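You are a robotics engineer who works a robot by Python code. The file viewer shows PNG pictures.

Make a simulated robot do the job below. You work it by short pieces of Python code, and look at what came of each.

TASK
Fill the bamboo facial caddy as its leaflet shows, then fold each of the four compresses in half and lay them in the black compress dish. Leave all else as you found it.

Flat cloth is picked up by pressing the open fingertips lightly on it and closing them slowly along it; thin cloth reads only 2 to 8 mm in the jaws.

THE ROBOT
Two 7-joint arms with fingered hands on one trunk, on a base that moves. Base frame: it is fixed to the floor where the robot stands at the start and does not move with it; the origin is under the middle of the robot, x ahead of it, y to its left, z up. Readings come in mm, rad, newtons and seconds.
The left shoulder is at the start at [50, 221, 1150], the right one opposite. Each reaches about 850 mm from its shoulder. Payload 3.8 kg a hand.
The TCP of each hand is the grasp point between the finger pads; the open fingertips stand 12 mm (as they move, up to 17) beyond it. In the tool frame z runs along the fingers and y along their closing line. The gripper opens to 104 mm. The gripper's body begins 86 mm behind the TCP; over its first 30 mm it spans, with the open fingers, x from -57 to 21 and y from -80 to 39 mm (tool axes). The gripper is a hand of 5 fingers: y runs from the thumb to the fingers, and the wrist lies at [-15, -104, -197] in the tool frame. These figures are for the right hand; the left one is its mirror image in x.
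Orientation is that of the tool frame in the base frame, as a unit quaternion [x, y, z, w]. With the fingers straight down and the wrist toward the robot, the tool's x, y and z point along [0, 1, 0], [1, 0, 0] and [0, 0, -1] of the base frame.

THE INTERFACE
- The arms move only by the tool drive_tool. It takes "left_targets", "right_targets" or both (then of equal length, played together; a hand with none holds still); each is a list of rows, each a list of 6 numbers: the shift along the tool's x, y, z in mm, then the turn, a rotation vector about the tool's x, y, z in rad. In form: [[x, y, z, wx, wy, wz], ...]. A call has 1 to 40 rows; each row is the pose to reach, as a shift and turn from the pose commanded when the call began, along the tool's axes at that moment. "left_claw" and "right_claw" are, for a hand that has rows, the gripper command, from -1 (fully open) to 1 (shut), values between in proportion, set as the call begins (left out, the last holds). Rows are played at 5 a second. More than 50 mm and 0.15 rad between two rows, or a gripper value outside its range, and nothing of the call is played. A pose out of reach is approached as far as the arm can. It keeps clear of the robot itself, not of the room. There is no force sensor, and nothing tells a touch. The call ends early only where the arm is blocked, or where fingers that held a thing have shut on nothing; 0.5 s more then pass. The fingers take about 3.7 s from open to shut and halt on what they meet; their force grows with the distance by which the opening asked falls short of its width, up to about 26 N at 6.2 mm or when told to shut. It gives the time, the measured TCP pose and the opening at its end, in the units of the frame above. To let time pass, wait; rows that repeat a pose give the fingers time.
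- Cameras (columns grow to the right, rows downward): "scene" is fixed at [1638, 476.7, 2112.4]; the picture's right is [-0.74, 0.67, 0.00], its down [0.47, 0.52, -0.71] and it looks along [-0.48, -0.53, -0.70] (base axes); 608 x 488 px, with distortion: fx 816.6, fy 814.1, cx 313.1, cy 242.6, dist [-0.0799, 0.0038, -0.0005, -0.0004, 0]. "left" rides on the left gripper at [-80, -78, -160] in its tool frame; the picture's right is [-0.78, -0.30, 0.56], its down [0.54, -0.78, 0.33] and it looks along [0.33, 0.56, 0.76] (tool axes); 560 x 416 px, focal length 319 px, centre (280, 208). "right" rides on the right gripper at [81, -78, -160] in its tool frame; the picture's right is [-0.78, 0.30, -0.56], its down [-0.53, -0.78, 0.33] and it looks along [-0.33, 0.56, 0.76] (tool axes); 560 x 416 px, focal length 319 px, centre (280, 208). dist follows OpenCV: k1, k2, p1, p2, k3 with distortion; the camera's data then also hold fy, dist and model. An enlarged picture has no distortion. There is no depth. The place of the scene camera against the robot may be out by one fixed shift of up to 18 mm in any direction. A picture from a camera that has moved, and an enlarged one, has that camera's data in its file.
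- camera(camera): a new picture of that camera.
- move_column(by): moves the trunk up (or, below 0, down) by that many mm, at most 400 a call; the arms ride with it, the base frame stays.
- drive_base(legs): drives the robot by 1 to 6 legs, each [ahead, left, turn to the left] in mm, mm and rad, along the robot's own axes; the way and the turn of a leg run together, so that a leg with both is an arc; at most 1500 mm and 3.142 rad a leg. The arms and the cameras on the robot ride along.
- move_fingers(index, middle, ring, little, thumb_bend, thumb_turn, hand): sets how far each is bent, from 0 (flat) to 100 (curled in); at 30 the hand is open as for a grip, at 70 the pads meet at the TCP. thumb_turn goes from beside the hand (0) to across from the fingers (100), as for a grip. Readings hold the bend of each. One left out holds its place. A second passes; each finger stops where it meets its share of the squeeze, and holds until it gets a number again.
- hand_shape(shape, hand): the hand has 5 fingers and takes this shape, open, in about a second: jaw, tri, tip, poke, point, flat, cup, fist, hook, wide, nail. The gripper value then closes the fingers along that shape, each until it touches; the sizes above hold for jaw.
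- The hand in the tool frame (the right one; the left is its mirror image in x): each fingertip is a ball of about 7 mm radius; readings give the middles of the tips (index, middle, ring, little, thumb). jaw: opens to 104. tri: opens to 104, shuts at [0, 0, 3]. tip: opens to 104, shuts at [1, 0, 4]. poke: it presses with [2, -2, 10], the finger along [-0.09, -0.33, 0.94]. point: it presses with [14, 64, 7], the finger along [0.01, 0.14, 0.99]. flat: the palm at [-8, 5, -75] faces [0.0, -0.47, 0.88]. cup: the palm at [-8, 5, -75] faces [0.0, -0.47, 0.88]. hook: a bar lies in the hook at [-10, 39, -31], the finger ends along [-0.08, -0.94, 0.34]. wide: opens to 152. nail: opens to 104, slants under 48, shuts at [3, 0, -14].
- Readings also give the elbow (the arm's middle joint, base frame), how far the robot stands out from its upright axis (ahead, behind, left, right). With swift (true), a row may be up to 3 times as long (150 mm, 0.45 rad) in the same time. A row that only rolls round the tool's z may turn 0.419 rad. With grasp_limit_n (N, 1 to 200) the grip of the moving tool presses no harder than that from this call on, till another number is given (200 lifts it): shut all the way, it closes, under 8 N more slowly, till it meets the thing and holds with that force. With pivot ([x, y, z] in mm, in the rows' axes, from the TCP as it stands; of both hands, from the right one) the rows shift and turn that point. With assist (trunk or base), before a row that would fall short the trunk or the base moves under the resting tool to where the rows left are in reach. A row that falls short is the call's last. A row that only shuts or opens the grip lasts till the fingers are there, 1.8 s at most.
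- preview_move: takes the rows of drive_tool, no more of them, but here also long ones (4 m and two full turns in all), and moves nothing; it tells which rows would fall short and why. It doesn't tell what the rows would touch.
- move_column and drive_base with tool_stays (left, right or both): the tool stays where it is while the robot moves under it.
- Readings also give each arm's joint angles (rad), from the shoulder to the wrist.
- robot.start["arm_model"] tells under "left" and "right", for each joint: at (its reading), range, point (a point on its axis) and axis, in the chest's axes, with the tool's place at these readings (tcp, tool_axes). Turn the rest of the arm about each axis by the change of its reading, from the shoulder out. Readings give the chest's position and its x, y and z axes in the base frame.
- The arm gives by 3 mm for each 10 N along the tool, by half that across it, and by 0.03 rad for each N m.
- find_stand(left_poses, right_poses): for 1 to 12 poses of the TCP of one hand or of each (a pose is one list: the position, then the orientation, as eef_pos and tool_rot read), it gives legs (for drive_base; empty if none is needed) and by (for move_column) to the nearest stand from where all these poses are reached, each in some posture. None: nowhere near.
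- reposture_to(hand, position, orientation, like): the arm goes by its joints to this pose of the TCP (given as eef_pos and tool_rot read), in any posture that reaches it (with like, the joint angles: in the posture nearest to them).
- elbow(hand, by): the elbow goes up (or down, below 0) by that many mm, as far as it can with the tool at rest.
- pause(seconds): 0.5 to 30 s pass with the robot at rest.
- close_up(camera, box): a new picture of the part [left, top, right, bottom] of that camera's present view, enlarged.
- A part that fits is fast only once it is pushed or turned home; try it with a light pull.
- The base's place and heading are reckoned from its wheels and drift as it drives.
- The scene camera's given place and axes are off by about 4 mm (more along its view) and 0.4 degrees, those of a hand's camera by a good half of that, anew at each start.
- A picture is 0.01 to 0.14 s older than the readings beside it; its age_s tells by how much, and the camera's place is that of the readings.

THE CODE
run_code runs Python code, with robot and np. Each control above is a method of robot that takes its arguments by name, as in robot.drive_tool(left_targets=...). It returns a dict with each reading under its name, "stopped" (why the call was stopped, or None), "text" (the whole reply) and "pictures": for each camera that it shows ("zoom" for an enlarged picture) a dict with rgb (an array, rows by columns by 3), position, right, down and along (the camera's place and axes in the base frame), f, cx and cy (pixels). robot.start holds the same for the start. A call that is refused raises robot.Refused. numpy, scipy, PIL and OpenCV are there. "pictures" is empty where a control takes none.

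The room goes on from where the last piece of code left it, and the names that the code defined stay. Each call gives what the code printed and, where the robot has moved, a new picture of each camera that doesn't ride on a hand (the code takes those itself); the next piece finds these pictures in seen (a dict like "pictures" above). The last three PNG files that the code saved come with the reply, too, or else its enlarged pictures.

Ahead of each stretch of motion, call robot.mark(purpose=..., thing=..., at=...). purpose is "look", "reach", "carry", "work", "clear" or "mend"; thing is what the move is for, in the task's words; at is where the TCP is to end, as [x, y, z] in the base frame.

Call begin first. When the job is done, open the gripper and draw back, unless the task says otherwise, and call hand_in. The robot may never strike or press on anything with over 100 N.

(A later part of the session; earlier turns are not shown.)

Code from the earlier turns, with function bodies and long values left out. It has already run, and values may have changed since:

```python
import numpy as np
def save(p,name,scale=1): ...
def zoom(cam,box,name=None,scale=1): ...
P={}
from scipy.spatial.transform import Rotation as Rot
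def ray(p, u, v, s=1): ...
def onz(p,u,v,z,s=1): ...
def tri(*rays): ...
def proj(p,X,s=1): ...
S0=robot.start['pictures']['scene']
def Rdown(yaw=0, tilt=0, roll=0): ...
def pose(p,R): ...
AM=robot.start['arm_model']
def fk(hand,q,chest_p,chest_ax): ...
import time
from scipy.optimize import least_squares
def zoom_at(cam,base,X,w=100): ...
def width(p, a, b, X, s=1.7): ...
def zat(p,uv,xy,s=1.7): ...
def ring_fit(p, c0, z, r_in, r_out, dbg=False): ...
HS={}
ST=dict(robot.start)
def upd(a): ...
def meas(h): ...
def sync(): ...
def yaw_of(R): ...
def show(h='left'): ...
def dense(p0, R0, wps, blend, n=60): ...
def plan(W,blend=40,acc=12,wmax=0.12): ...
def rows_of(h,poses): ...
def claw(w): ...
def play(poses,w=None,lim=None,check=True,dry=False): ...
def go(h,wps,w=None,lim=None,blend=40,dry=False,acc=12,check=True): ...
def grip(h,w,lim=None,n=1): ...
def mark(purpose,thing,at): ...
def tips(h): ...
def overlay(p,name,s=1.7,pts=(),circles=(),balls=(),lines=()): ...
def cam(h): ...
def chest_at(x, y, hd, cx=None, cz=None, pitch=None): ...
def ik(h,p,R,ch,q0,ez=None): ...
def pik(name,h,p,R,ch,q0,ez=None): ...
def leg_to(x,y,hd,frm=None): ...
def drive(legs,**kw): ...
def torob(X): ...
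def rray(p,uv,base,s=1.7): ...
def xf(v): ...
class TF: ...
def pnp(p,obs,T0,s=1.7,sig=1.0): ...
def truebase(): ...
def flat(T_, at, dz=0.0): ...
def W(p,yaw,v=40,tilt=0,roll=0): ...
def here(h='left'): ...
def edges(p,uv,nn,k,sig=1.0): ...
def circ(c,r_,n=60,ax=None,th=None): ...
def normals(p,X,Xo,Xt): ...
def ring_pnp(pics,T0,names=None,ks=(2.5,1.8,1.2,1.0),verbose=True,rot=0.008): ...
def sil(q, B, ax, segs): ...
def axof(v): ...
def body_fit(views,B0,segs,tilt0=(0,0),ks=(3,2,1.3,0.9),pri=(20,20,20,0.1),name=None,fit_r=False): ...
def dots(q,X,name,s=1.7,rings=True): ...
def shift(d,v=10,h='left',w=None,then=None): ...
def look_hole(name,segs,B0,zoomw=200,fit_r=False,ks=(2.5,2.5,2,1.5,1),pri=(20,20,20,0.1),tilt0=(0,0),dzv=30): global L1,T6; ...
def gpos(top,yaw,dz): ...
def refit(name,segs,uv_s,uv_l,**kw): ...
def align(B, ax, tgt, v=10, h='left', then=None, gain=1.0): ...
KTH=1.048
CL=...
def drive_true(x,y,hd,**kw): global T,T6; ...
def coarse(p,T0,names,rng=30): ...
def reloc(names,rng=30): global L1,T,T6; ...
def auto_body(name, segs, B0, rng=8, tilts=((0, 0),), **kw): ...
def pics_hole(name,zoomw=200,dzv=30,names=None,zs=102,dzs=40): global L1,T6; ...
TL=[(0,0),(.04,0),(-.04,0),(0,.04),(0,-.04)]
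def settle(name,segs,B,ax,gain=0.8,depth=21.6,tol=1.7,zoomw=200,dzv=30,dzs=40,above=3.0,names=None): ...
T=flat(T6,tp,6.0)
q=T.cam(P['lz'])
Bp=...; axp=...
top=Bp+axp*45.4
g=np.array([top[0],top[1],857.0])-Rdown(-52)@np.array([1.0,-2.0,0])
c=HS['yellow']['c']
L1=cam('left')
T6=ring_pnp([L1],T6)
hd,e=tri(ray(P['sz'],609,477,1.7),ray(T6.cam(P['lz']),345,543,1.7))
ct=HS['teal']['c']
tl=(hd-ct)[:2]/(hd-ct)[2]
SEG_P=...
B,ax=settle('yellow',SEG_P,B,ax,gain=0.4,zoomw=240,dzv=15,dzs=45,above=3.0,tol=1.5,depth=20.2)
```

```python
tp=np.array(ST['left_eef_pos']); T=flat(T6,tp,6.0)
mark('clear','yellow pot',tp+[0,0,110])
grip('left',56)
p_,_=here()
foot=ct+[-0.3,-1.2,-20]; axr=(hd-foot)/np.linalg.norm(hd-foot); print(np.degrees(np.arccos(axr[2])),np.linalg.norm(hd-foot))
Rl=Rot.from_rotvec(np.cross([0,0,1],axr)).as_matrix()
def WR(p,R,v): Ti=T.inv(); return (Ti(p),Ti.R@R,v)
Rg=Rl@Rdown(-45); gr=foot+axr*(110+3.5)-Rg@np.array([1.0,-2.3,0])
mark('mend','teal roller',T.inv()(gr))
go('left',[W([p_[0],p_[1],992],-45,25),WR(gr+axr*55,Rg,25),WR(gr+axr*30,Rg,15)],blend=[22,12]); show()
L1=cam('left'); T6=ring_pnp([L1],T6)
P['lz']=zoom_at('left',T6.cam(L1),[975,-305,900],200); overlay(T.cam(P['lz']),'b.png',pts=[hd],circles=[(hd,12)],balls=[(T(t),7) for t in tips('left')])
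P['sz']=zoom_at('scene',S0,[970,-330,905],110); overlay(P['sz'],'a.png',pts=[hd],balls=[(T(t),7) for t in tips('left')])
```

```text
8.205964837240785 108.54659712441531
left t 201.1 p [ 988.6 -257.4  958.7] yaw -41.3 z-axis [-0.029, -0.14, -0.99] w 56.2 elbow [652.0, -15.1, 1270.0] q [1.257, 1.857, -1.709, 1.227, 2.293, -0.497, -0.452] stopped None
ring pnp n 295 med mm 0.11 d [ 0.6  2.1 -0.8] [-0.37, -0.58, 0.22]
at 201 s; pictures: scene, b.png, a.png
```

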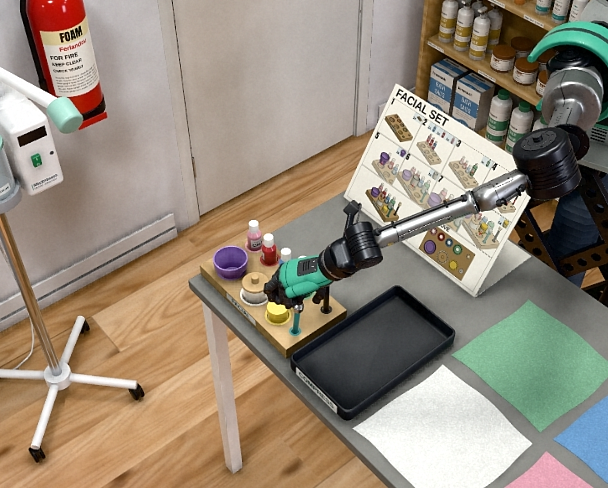

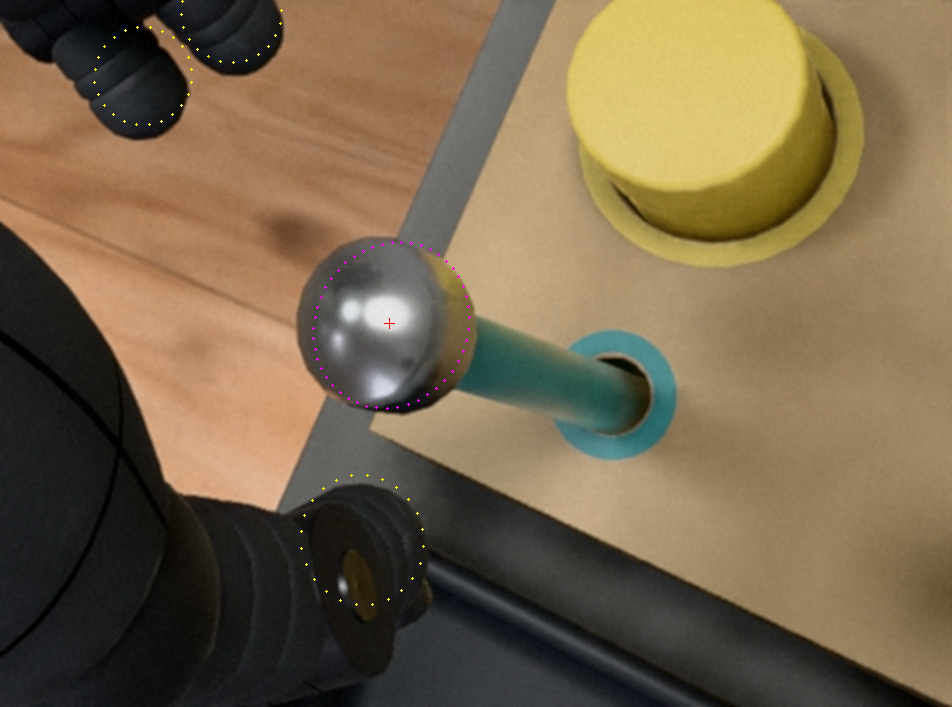

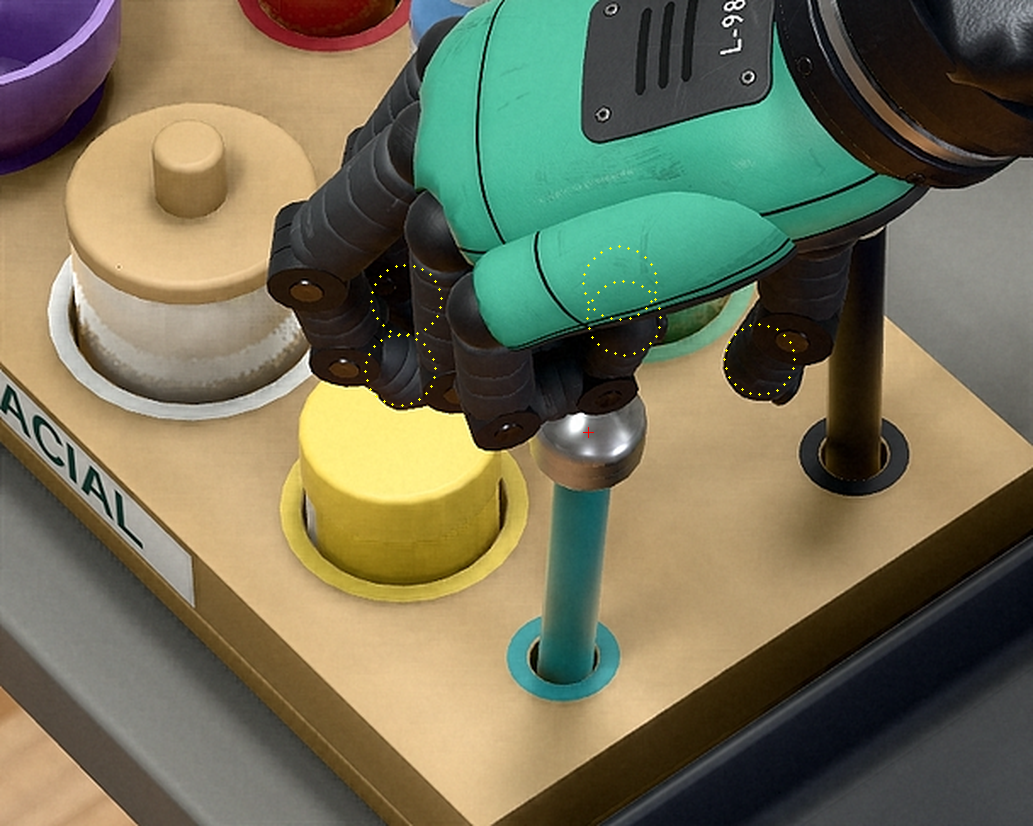

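```python
gr=gr+[0,0,-0.5]
go('left',[WR(gr,Rg,10)],w=44); grip('left',0,lim=8); show(); print(ST['left_fingertips'])
Rv=Rdown(-45); f0=ct+[0,0,-20.3]; gv=f0+Rl.T@(gr-foot)
go('left',[WR(gv,Rv,7)]); show()
L1=cam('left'); T6=ring_pnp([L1],T6)
P['lz']=zoom_at('left',T6.cam(L1),[972,-314,880],200); P['sz']=zoom_at('scene',S0,[970,-320,890],102)
Br,axn=body_fit([P['sz'],T6.cam(P['lz'])],ct,[[('side',5.9,4,62)],[('side',5.9,16,62)]],pri=(2,2,0.01,0.05),ks=(2.5,2,1.5,1),name=['a.png','b.png']); print(Br-ct)
```

```text
left t 204.1 p [ 987.9 -262.4  928.9] yaw -41.3 z-axis [-0.029, -0.14, -0.99] w 15.5 elbow [658.9, -25.9, 1259.9] q [1.295, 1.803, -1.82, 1.187, 2.395, -0.438, -0.536] stopped None
[[-8.8, 12.8, 3.5], [9.6, 14.3, 4.2], [25.4, -6.7, -59.6], [36.2, -7.7, -64.9], [-0.5, -17.3, 2.7]]
left t 206.1 p [ 985.2 -276.7  929.7] yaw -41.6 z-axis [0.005, -0.002, -1.0] w 15.7 elbow [663.8, -37.9, 1267.7] q [1.098, 1.773, -1.602, 1.251, 1.957, -0.45, -0.143] stopped None
ring pnp n 272 med mm 0.11 d [ 0.3 -0.1 -0.2] [0.2, 0.2, -0.01]
body B [972.73, -315.17, 843.0] tilt deg [1.02, 1.18] dr -0.00 n [76, 62] med 0.15
[ 0.8 -1.2  0. ]
at 206 s; pictures: scene, a.png, b.png
```

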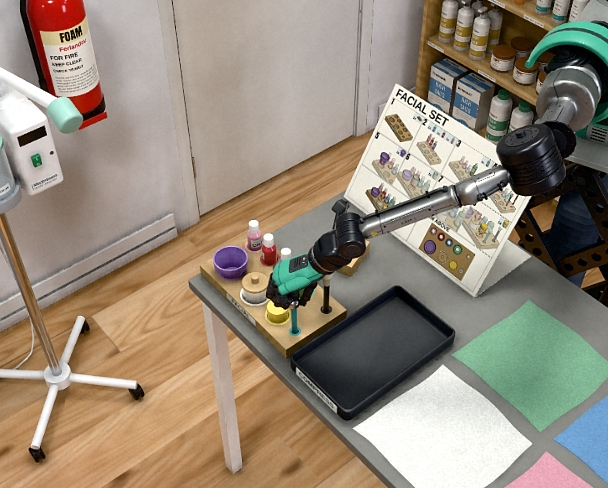

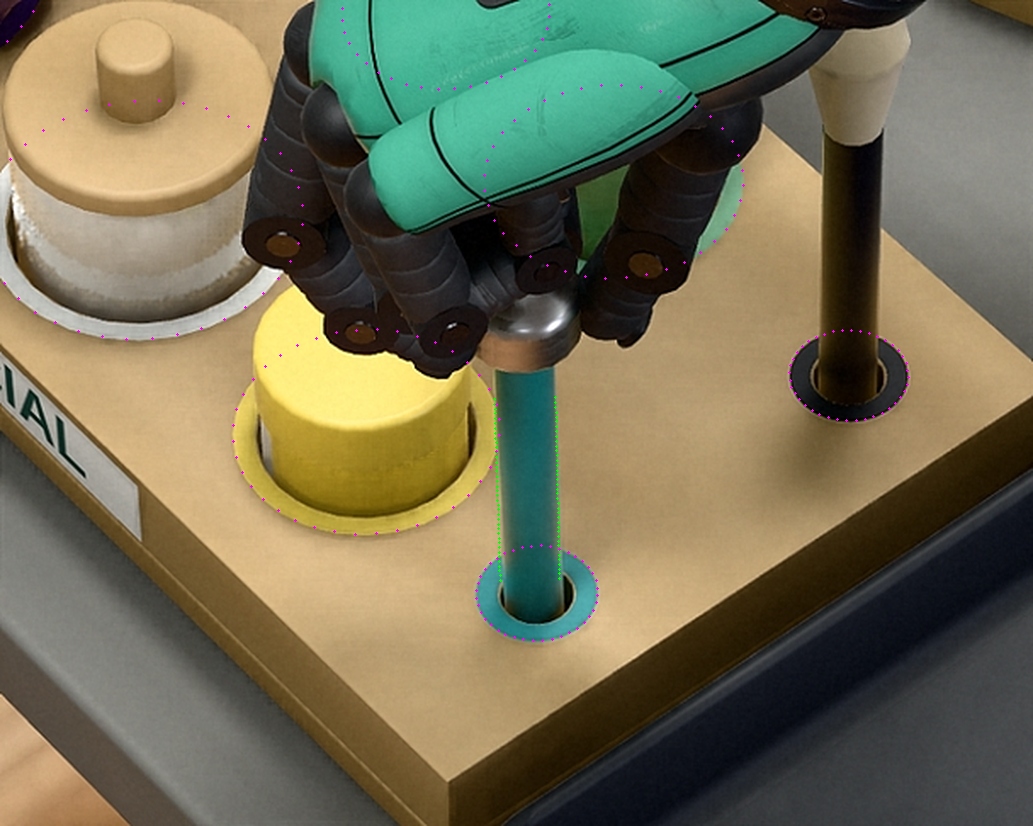

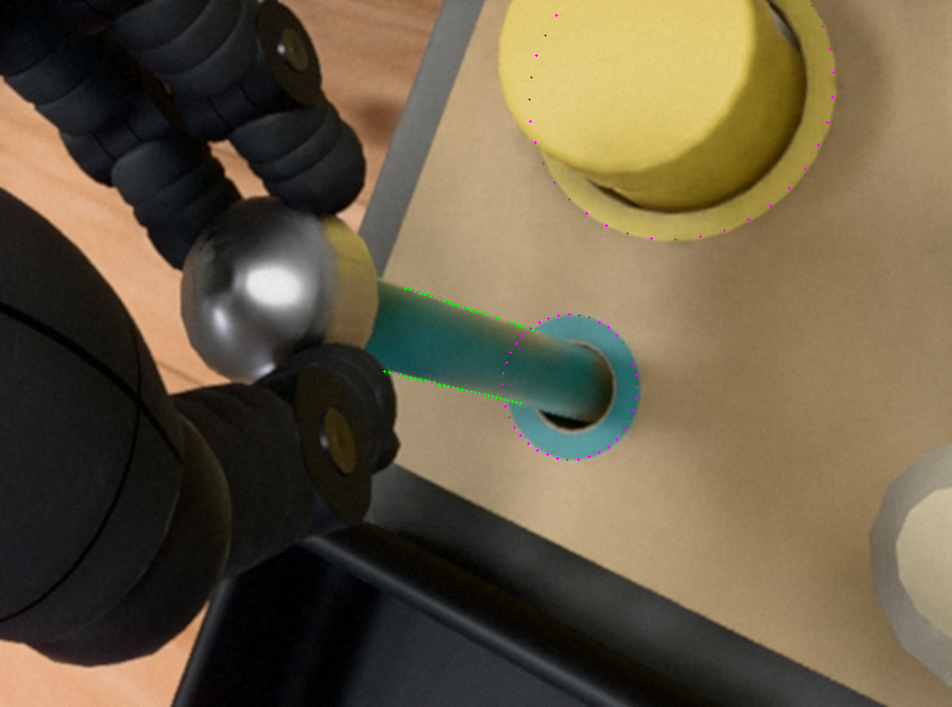

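```python
shift([-1.3,-2.4,0],v=3)
grip('left',0,lim=2)
grip('left',40,lim=2); show()
L1=cam('left')
P['lz']=zoom_at('left',T6.cam(L1),[972,-314,880],200); P['sz']=zoom_at('scene',S0,[970,-320,890],102)
Br,axn=body_fit([P['sz'],T6.cam(P['lz'])],ct,[[('side',5.9,4,62)],[('side',5.9,16,62)]],pri=(2,2,0.01,0.05),ks=(2.5,2,1.5,1),name=['a.png','b.png']); print(Br-ct)
```

```text
left t 209.1 p [ 983.3 -279.   929.4] yaw -41.5 z-axis [0.003, -0.001, -1.0] w 38.2 elbow [664.1, -38.1, 1269.1] q [1.093, 1.773, -1.595, 1.262, 1.939, -0.449, -0.122] stopped None
body B [971.18, -314.93, 843.0] tilt deg [0.39, -0.09] dr -0.00 n [78, 62] med 0.14
[-0.8 -0.9 -0. ]
at 209 s; pictures: scene, a.png, b.png
```

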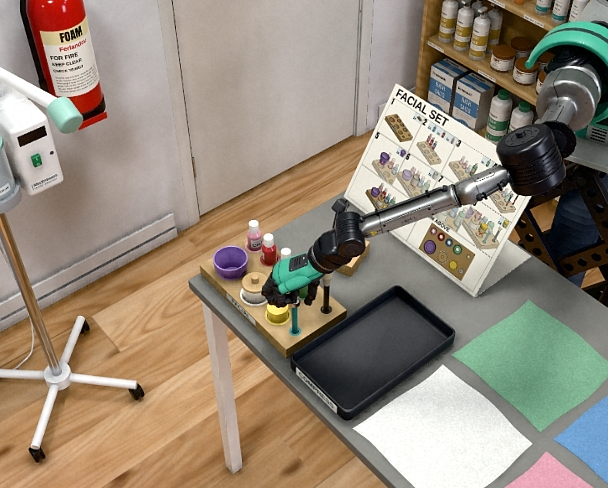

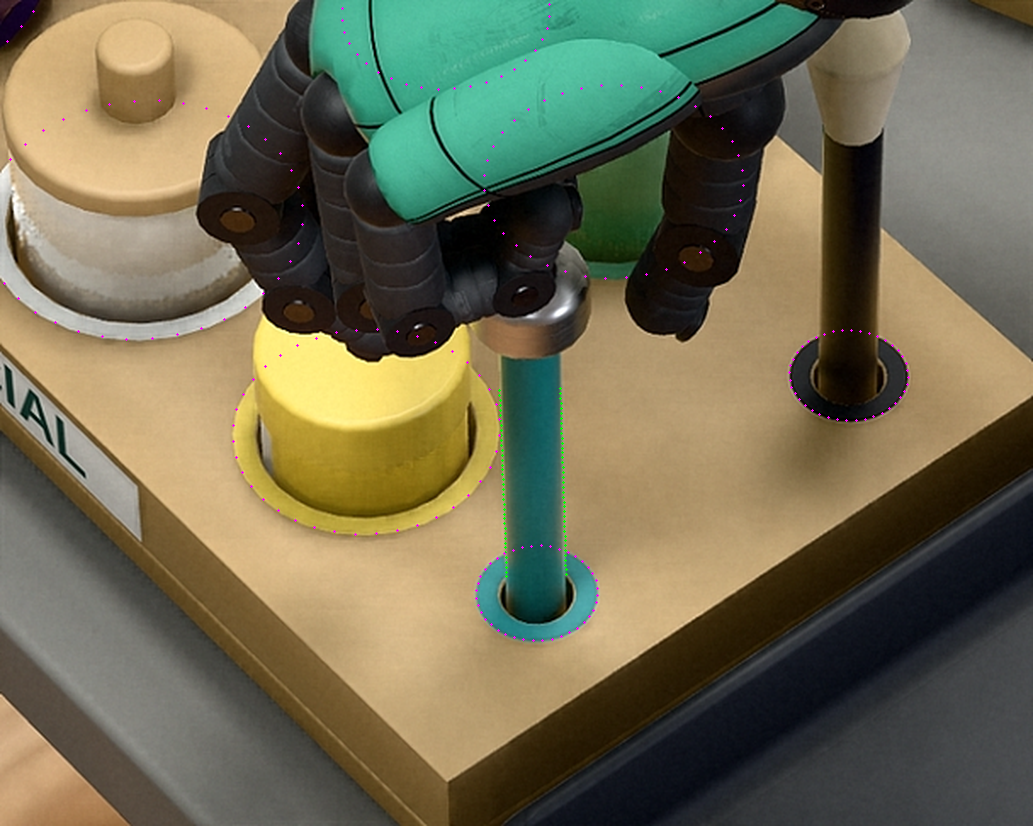

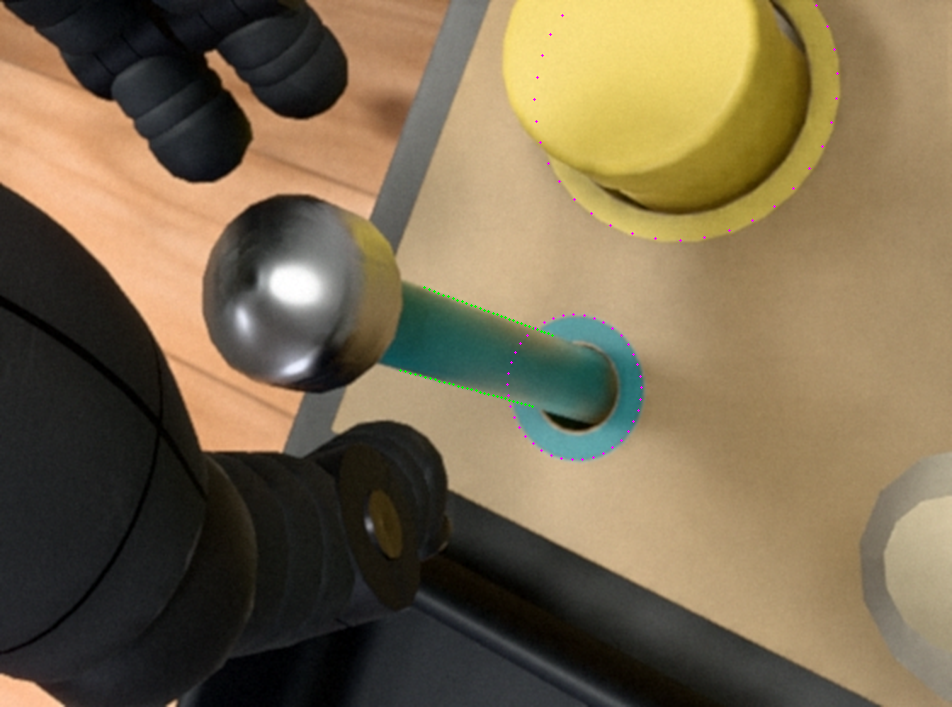

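```python
TRK={1256:(-16.3,1257,0.0454),1155:(10.3,1155,0.138),1055:(36,1055,0.23)}
def chest(x,y,hd,h=1155): return chest_at(x,y,hd,*TRK[h])
QN={'left':np.array([1.4,1.0,-1.7,1.6,1.2,-0.7,0.4]),'right':np.array([1.4,1.0,-1.7,1.6,1.2,-0.7,0.4])}
def ik2(h,p,R,ch,q0=None,ez=None):
    lo,hi=np.array(AM[h]['range']).T; q0=QN[h] if q0 is None else q0; mid=(lo+hi)/2; hw=(hi-lo)/2
    def f(q):
        pp,RR,pts,_=fk(h,q,*ch)
        return [*(pp-p),*(Rot.from_matrix(R.T@RR).as_rotvec()*300),*(((q-mid)/hw)**3*1.5),*((q-q0)*0.1),(pts[3,2]-(ez or pts[1,2]-10))*0.004]
    s=least_squares(f,np.clip(q0,lo+.06,hi-.06),bounds=(lo+.02,hi-.02),max_nfev=60)
    pp,RR,pts,_=fk(h,s.x,*ch)
    return s.x,float(np.linalg.norm(s.fun[:6])),float(np.minimum(s.x-lo,hi-s.x).min()),pts
def pair(mid,lineyaw,d=185,tilt=0,toe=12,roll=0):
    # both hands on a line; lineyaw = way the hands face
    u=np.array([-np.sin(np.radians(lineyaw)),np.cos(np.radians(lineyaw)),0]); out={}
    for h,s in(('left',1),('right',-1)):
        R=Rot.from_euler('z',lineyaw,degrees=True).as_matrix()@Rot.from_euler('y',-tilt,degrees=True).as_matrix()@Rdown(-s*toe,0,-s*roll)
        out[h]=(np.array(mid,float)+s*u*d/2,R)
    return out
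def test(stand,prs,h=1155,verbose=False):
    ch=chest(*stand,h); worst=9
    for pr in prs:
        for hd_ in pr:
            q,e,m,pts=ik2(hd_,*pr[hd_],ch)
            if verbose: print('  ',hd_,'e %.1f m %.2f'%(e,m),np.round(q,2).tolist(),'el',pts[3].round(),'wr',pts[5].round())
            worst=min(worst,m if e<1.5 else -e/100)
    return round(worst,2)
prs=[pair([877,-245,910],268.5,tilt=20),pair([877,-150,845],268.5,tilt=30)]
t0=time.time()
for h in (1155,1256):
  for x,y in ((1290,0),(1290,70),(1330,120),(1380,190)):
    print(h,x,y,[test((x,y,hd_),prs,h) for hd_ in (195,210,225,240)])
print(time.time()-t0)
pr=pair([0,0,0],0,toe=12,roll=5); print([(h,(pr[h][0]+pr[h][1]@np.array([-80 if h=='left' else 81,-78,-160])).round()) for h in pr])
```

```text
1155 1290 0 [0.02, -0.13, -0.5, -0.17]
1155 1290 70 [0.02, 0.02, -0.05, 0.02]
1155 1330 120 [-0.03, 0.05, 0.02, -0.06]
1155 1380 190 [-0.73, -0.24, 0.08, -0.03]
1256 1290 0 [0.02, 0.08, 0.02, -0.13]
1256 1290 70 [0.02, 0.13, 0.16, 0.05]
1256 1330 120 [-0.42, 0.18, 0.21, -0.02]
1256 1380 190 [-1.12, -0.65, -0.17, -0.25]
10.386238098144531
[('left', array([-90.,  44., 166.])), ('right', array([-90., -43., 166.]))]
at 209 s; pictures: none, as the robot has not moved
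```

```python
print(test((1300,90,218),prs,1256,True))
print(test((1300,90,218),prs,1155,True))
def pair(mid,lineyaw,d=185,tilt=0,toe=12,roll=4,lag=0):
    u=np.array([-np.sin(np.radians(lineyaw)),np.cos(np.radians(lineyaw)),0]); out={}
    for h,s in(('left',1),('right',-1)):
        R=Rot.from_euler('z',lineyaw,degrees=True).as_matrix()@Rot.from_euler('y',-tilt,degrees=True).as_matrix()@Rdown(-s*toe-lag,0,-s*roll)
        out[h]=(np.array(mid,float)+s*u*d/2,R)
    return out
for h in (1155,1256):
  for tl,lag in ((20,0),(10,0),(20,15)):
    prs=[pair([877,-245,910],268.5,tilt=tl*.7,lag=lag),pair([877,-150,845],268.5,tilt=tl,lag=lag)]
    print(h,tl,lag,[[test((x,y,hd_),prs,h) for hd_ in (205,215,225)] for x,y in ((1290,70),(1320,110))])
CEN={'green':[657,45,826],'white':[921,36,826],'blue':[665,302,826],'pink':[933,296,826]}
for h in (1155,1256):
  for n,stands in (('green',[(1290,70,185),(1290,70,195)]),('white',[(1300,80,190),(1300,80,215),(1340,80,200)]),('blue',[(1300,90,165),(1320,110,170)]),('pink',[(1320,110,150),(1320,110,165),(1400,170,180)])):
    print(h,n,[test(s,[pair(CEN[n],176.8)],h) for s in stands])
```

```text
left e 0.0 m 0.17 [1.51, 0.2, -2.03, 1.71, 0.69, -1.84, 2.3] el [1211. -302. 1211.] wr [1010.  -88. 1062.]
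   right e 0.0 m 0.95 [1.02, 0.55, -1.15, 1.17, 1.78, -0.64, -0.97] el [ 889.  213. 1117.] wr [ 752.  -81. 1061.]
   left e 0.0 m 0.23 [0.23, -0.17, -1.01, 1.38, -1.09, -1.77, 1.49] el [1319.  -83.  979.] wr [1011.   31.  966.]
   right e 0.0 m 1.01 [1.02, 0.83, -1.55, 1.29, -0.19, 0.44, 1.13] el [ 882.  291. 1133.] wr [753.  38. 966.]
0.17
   left e 0.0 m 0.18 [2.01, 0.18, -2.08, 1.95, 1.07, -1.83, 2.4] el [1191. -311. 1222.] wr [1010.  -88. 1062.]
   right e 0.0 m 1.02 [1.29, 0.73, -1.23, 1.5, 1.69, -0.68, -0.61] el [ 845.  235. 1062.] wr [ 752.  -81. 1061.]
   left e 0.0 m 0.13 [0.16, -0.27, -0.94, 1.71, -1.37, -1.78, 1.14] el [1317.  -49.  875.] wr [1011.   31.  966.]
   right e 0.0 m 0.81 [0.84, 0.99, -0.99, 1.68, 2.05, -0.5, -1.17] el [ 881.  336. 1023.] wr [753.  38. 966.]
0.13
1155 20 0 [[0.11, 0.1, 0.07], [0.13, 0.13, 0.11]]
1155 10 0 [[0.18, 0.2, 0.19], [0.2, 0.22, 0.23]]
1155 20 15 [[0.15, 0.15, 0.13], [0.15, 0.18, 0.19]]
1256 20 0 [[0.05, 0.17, 0.02], [-0.15, 0.2, 0.14]]
1256 10 0 [[0.14, 0.17, 0.18], [-0.23, 0.24, 0.27]]
1256 20 15 [[0.08, 0.1, 0.14], [0.14, 0.17, 0.26]]
1155 green [0.9, 0.59]
1155 white [0.02, -0.76, -0.04]
1155 blue [0.82, 0.69]
1155 pink [0.11, 0.3, 0.33]
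1256 green [0.67, -0.03]
1256 white [0.33, 0.1, 0.32]
1256 blue [-0.02, 0.27]
1256 pink [0.41, 0.59, 0.63]
at 209 s; pictures: none, as the robot has not moved
```

```python
p_,_=here()
mark('clear','teal roller',T.inv()([700,-280,1150]))
go('left',[W([p_[0],p_[1],1020],-45,20),W([700,-280,1150],-62)],blend=45,lim=200); show()
P['cad']=zoom_at('scene',S0,[925,-435,880],150); save(P['cad'],'a.png',1.7)
for n,uv in [('shelf a',(538,203)),('shelf b',(575,222))]: print(n,onz(S0,*uv,0))
R1=cam('right'); save(R1,'b.png',1.5); L1=cam('left'); save(L1,'c.png',1.5)
print(ST['stands out'],truebase())
```

```text
left t 212.8 p [ 709.8 -256.9 1143.4] yaw -58.5 z-axis [0.003, 0.003, -1.0] w 38.2 elbow [498.1, 117.0, 1289.2] q [1.508, 2.56, -1.213, 2.386, 1.789, -1.063, 0.098] stopped None
shelf a [-592.1 -685.9    0. ]
shelf b [-609.7 -524.1    0. ]
[430.0, 340.0, 550.0, 540.0] [np.float64(175.8), np.float64(-195.3), np.float64(-74.7)]
at 213 s; pictures: scene, a.png, b.png, c.png
```

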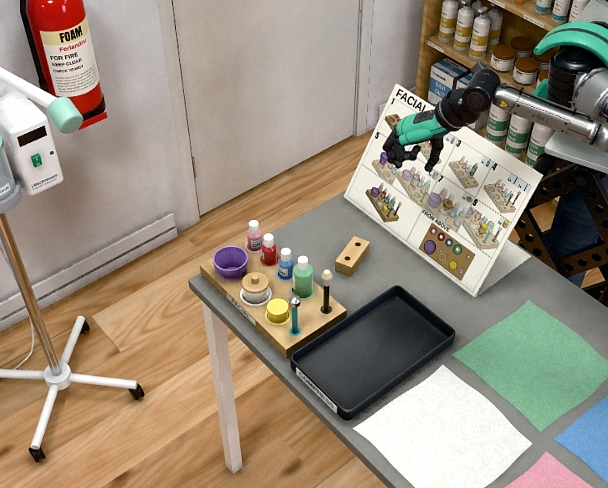

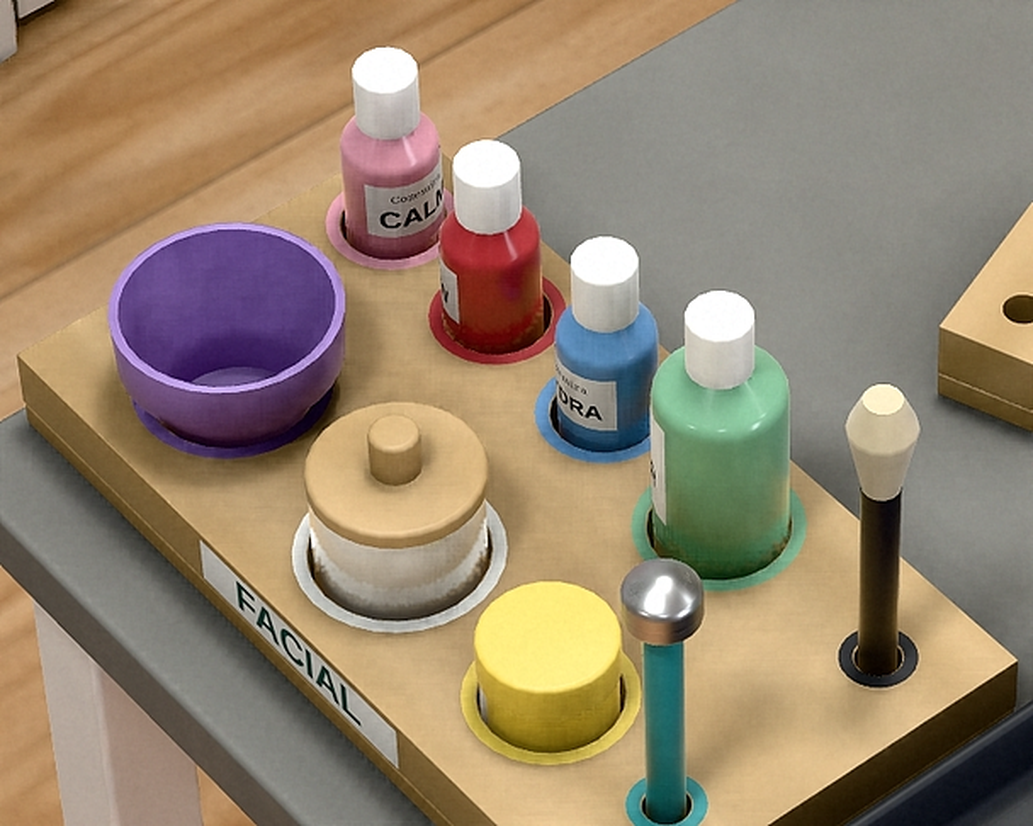

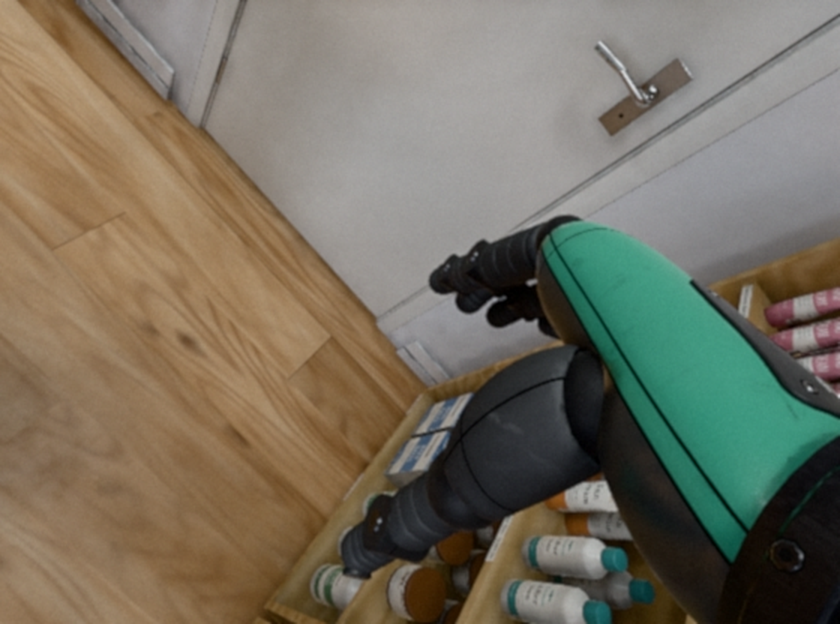

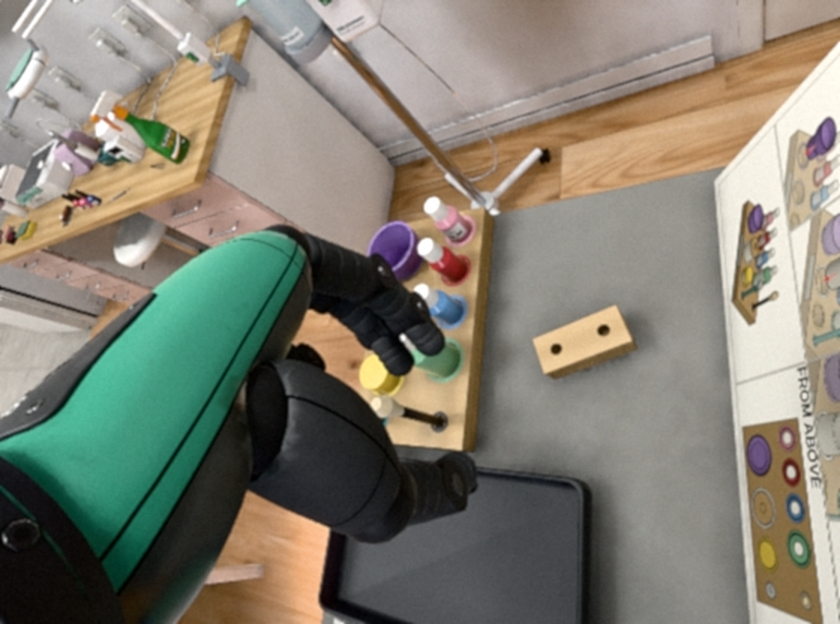

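```python
def drive_path(pts,**kw):
    global T,T6
    tb=truebase(); cur=[tb[0],tb[1],np.radians(tb[2])]; legs=[]
    for x,y,h in pts: legs.append(leg_to(x,y,h,frm=cur)); cur=[x,y,np.radians(h)]
    print(np.round(legs,2).tolist())
    b0=np.array(ST['robot x, y, heading'],float)
    a=drive(legs,**kw); b1=np.array(ST['robot x, y, heading'],float)
    if a['stopped']:
        dth=((b1[2]-b0[2]+np.pi)%(2*np.pi)-np.pi)*(KTH-1); Rn=Rot.from_euler('z',dth).as_matrix(); cc=T([(b1[0]+b0[0])/2,(b1[1]+b0[1])/2,850]); T=TF(Rn@T.R,Rn@(T.t-cc)+cc)
    else:
        Rn=Rot.from_euler('z',cur[2]-b1[2]).as_matrix(); T=TF(Rn,np.array([cur[0],cur[1],6.0])-Rn@[b1[0],b1[1],0])
    T6=T; print('true base guess',truebase()); return a
mark('reach','white compress',[921,36,826])
drive_path([(45,330,-72),(70,650,-78),(330,880,-90),(800,885,-102)]); show()
L1=cam('left'); R1=cam('right')
overlay(T.cam(L1),'a.png',pts=[v for v in CL.values() if (np.array(v)-T(L1['position']))@T.cam(L1)['along']>50]); overlay(T.cam(R1),'b.png',pts=[v for v in CL.values() if (np.array(v)-T(R1['position']))@T.cam(R1)['along']>50])
```

```text
[[-540.8, 25.2, 0.05], [-302.76, 107.02, -0.1], [-201.93, 283.13, -0.21], [-54.2, 467.76, -0.21]]
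base [763.8, 892.9, -1.704] stands [430.0, 370.0, 550.0, 540.0] chest [763.6, 912.1, 1255.1] stopped None
true base guess [np.float64(800.0), np.float64(885.0), np.float64(-102.0)]
left t 223.8 p [1216.1  615.2 1143.9] yaw -84.5 z-axis [0.004, 0.0, -1.0] w 38.2 elbow [1189.9, 1044.2, 1289.1] q [1.506, 2.56, -1.213, 2.384, 1.791, -1.061, 0.098] stopped None
at 224 s; pictures: scene, a.png, b.png
```

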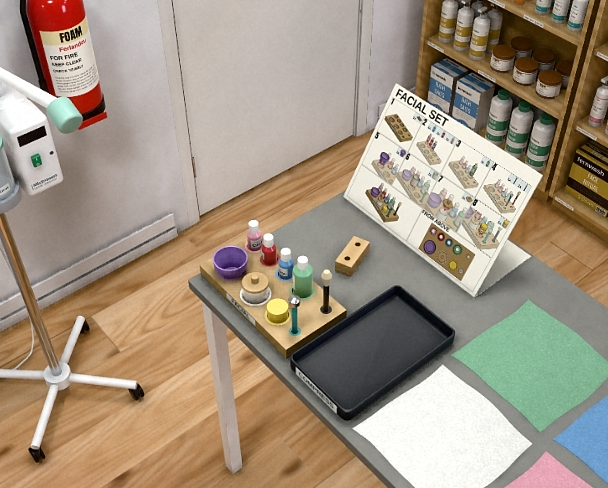

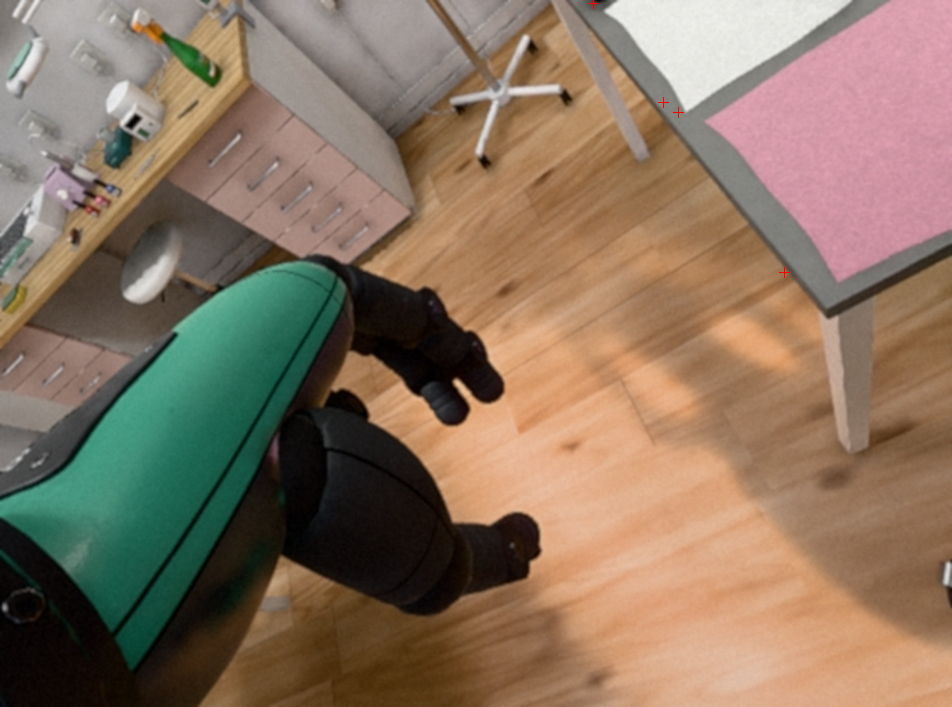

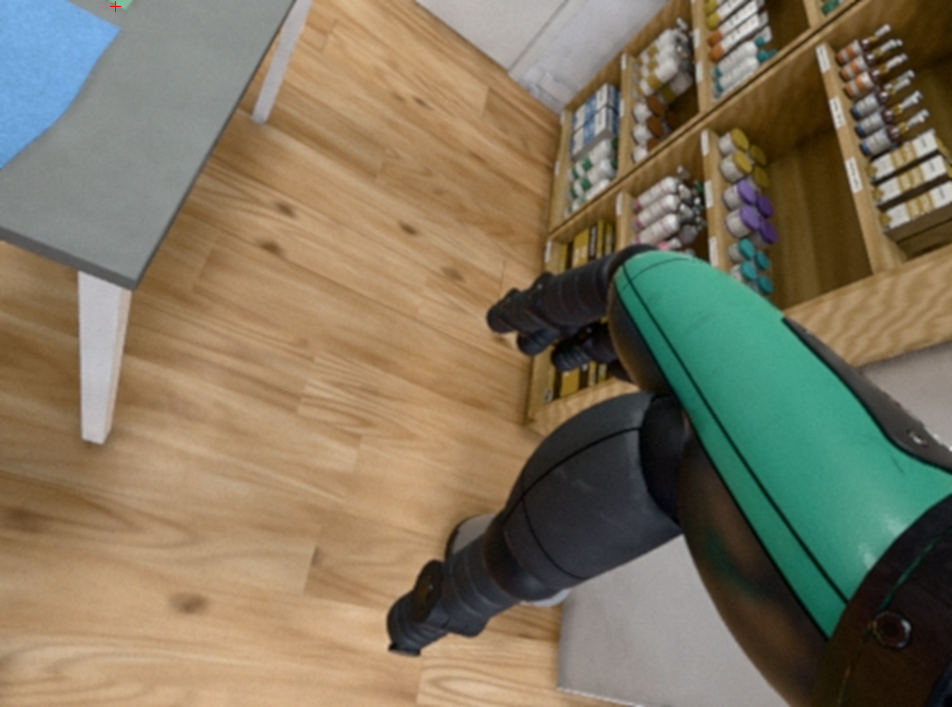

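```python
def pnp2(sets,T0,s=1.7,tilt=0.006):
    piv=T0(np.mean([p['position'] for p,_ in sets],0))
    def f(v):
        Tn=T0.delta(v,piv)
        return np.r_[np.concatenate([((proj(Tn.cam(p),np.array([o[0] for o in obs],float),s)-np.array([o[1] for o in obs],float))/s).ravel() for p,obs in sets]),v[2]/5,v[4]/tilt,v[5]/tilt,v[0]/100,v[1]/100,v[3]/0.2]
    r_=least_squares(f,np.zeros(6),x_scale=[1,1,1,.003,.003,.003])
    print('pnp res px',np.round(r_.fun[:-6],1).tolist(),'d',r_.x[:3],np.degrees(r_.x[3:]).round(2).tolist())
    return T0.delta(r_.x,piv)
T6=pnp2([(L1,[(CL['w4'],(689,110)),(CL['p2'],(704,121)),(CL['p3'],(839,281))]),(R1,[(CL['b2'],(119,30)),(CL['g4'],(127,9))])],T)
T=flat(T6,T6.inv()([800,400,850]),6.0); print(truebase())
print('far-left corner',onz(T6.cam(L1),828,311,813,1.7),'leg',onz(T6.cam(L1),853,443,0,1.7),'near-left leg',onz(T6.cam(R1),95,437,0,1.7),'base wheel',onz(T6.cam(L1),945,575,60,1.7))
P['d1']=zoom_at('scene',S0,[760,-186,825],120); save(P['d1'],'a.png',1.7)
P['d2']=zoom_at('scene',S0,[990,-186,825],120); save(P['d2'],'b.png',1.7)
```

```text
pnp res px [0.1, -0.0, 1.4, -0.7, -1.4, 2.6, 2.3, -0.9, -0.2, -0.1] d [ 36.3 -25.4  -3.2] [-2.01, -0.23, 0.68]
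[np.float64(838.3), np.float64(855.9), np.float64(-104.0)]
far-left corner [1081.9  421.   813. ] leg [1043.7  367.4    0. ] near-left leg [465.5 403.8   0. ] base wheel [1068.1  623.5   60. ]
at 224 s; pictures: a.png, b.png
```

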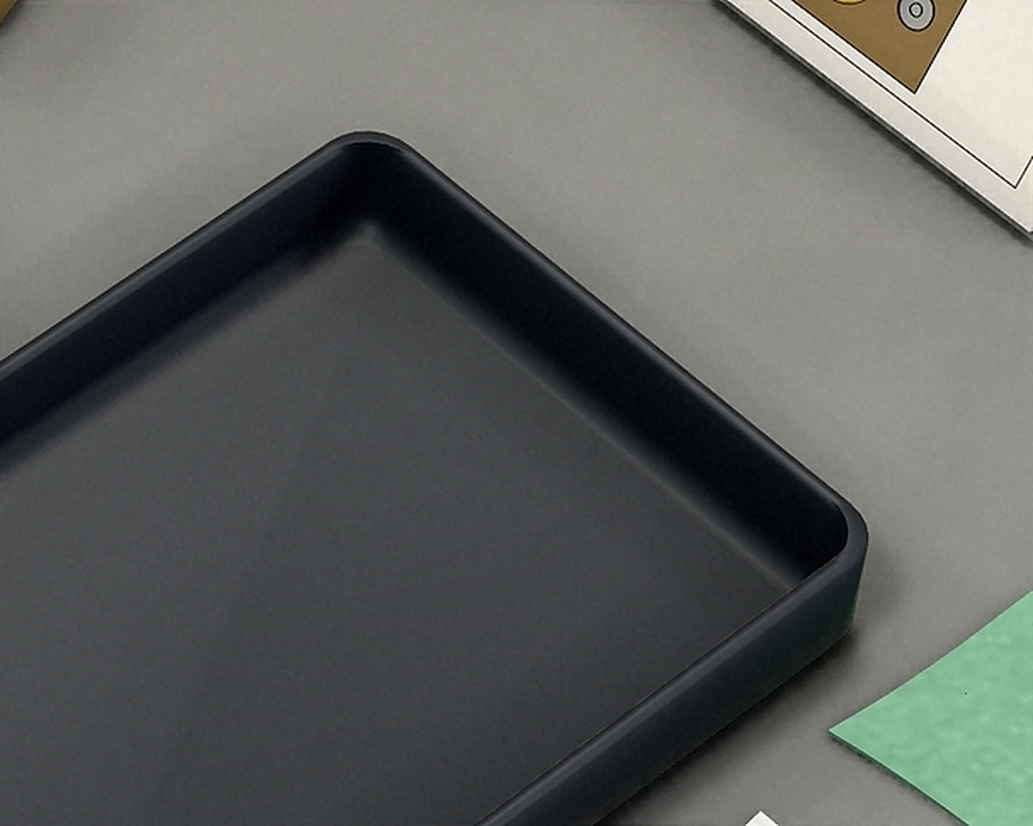

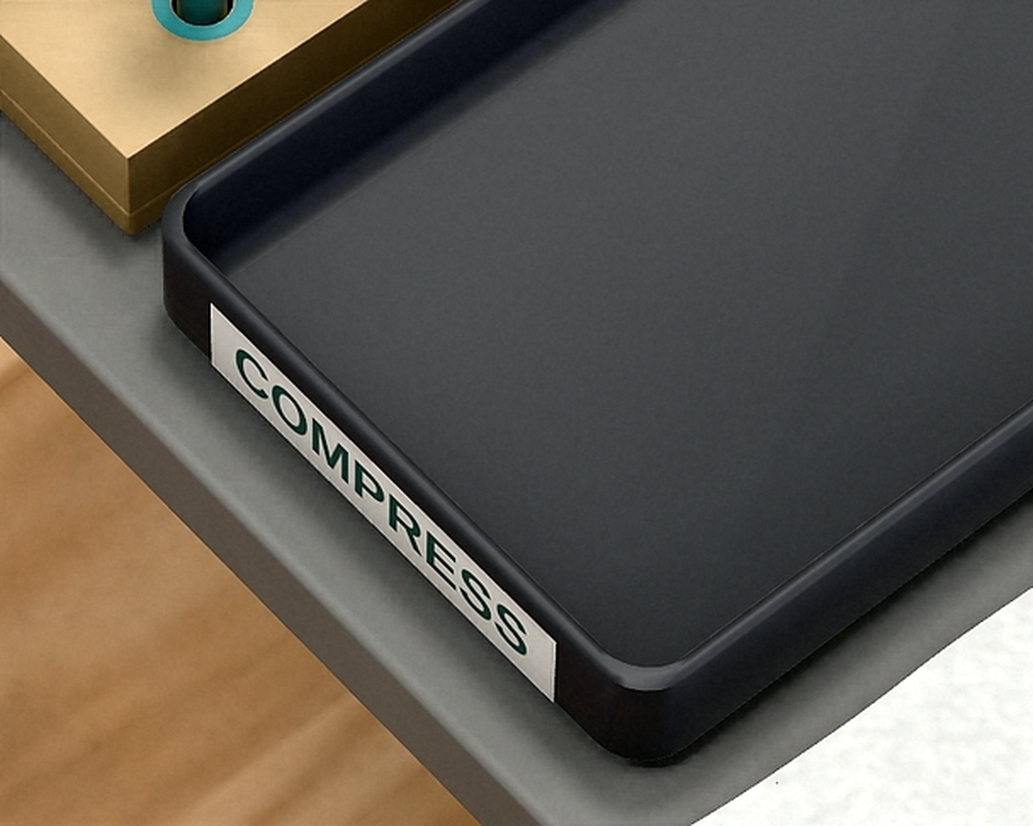

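```python
d1,d2=P['d1'],P['d2']
Bc=onz(d2,645,765,813,1.7); Tc=zat(d2,(641,690),Bc); print(Bc,Tc); ZR=Tc[2]
for n,p,uv in [('right in',d1,(150,272)),('right in',d1,(320,158)),('right in',d2,(220,173)),('far in',d1,(430,170)),('far in',d1,(820,487)),('left in',d1,(820,570)),('left in',d1,(500,810)),('left in',d2,(700,646)),('near in',d2,(215,268)),('near in',d2,(590,640))]:
    print(n,onz(p,*uv,ZR,1.7))
print('floor edge',onz(d1,450,305,817,1.7),onz(d1,760,565,817,1.7),onz(d1,200,350,817,1.7))
print('table far edge',onz(d2,0,283,813,1.7),onz(d2,560,822,813,1.7))
Xa=onz(d1,829,732,814,1.7); print(Xa)
```

```text
[1026.1 -105.2  813. ] [1027.3 -106.4  842. ]
right in [ 803.3 -267.1  842. ]
right in [ 746.1 -265.4  842. ]
right in [1002.4 -273.2  842. ]
far in [ 728.9 -244.5  842. ]
far in [ 733.9 -114.3  842. ]
left in [752.7 -97.8 842. ]
left in [ 858.4 -100.5  842. ]
left in [1009.9 -105.9  842. ]
near in [1021.2 -253.5  842. ]
near in [1026.7 -123.1  842. ]
floor edge [ 739.8 -224.8  817. ] [ 744.7 -119.7  817. ] [ 795.7 -255.7  817. ]
table far edge [1047.2 -300.6  813. ] [1049.9 -107.1  813. ]
[768.  -77.3 814. ]
at 224 s; pictures: none, as the robot has not moved
```

```python
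drive_path([(1230,860,-122),(1540,500,-150),(1385,70,-168)]); show(); show('right')
L1=cam('left'); R1=cam('right')
def vis(q,pts): return [v for v in pts if (np.array(v)-q['position'])@q['along']>50]
overlay(T.cam(L1),'a.png',pts=vis(T.cam(L1),CL.values()),circles=[(HS[k]['c'],HS[k]['do']/2) for k in HS if len(vis(T.cam(L1),[HS[k]['c']]))]); overlay(T.cam(R1),'b.png',pts=vis(T.cam(R1),CL.values()))
```

```text
[[-157.47, 360.44, -0.31], [27.35, 479.06, -0.49], [300.04, 347.32, -0.31]]
base [1411.0, 175.6, -2.741] stands [430.0, 380.0, 550.0, 540.0] chest [1427.8, 180.5, 1255.4] stopped None
true base guess [np.float64(1385.0), np.float64(70.0), np.float64(-168.0)]
left t 232.8 p [1401.7 -360.1 1143. ] yaw -144.0 z-axis [0.002, -0.001, -1.0] w 38.2 elbow [1757.9, -118.1, 1288.8] q [1.506, 2.56, -1.213, 2.384, 1.791, -1.061, 0.098] stopped None
right t 232.8 p [ 899.5  472.1 1134.5] yaw -156.6 z-axis [0.001, -0.006, -1.0] w 103.7 elbow [1296.0, 648.0, 1343.9] q [1.016, 2.129, -0.942, 2.094, 1.855, -0.857, 0.059] stopped None
at 233 s; pictures: scene, a.png, b.png
```

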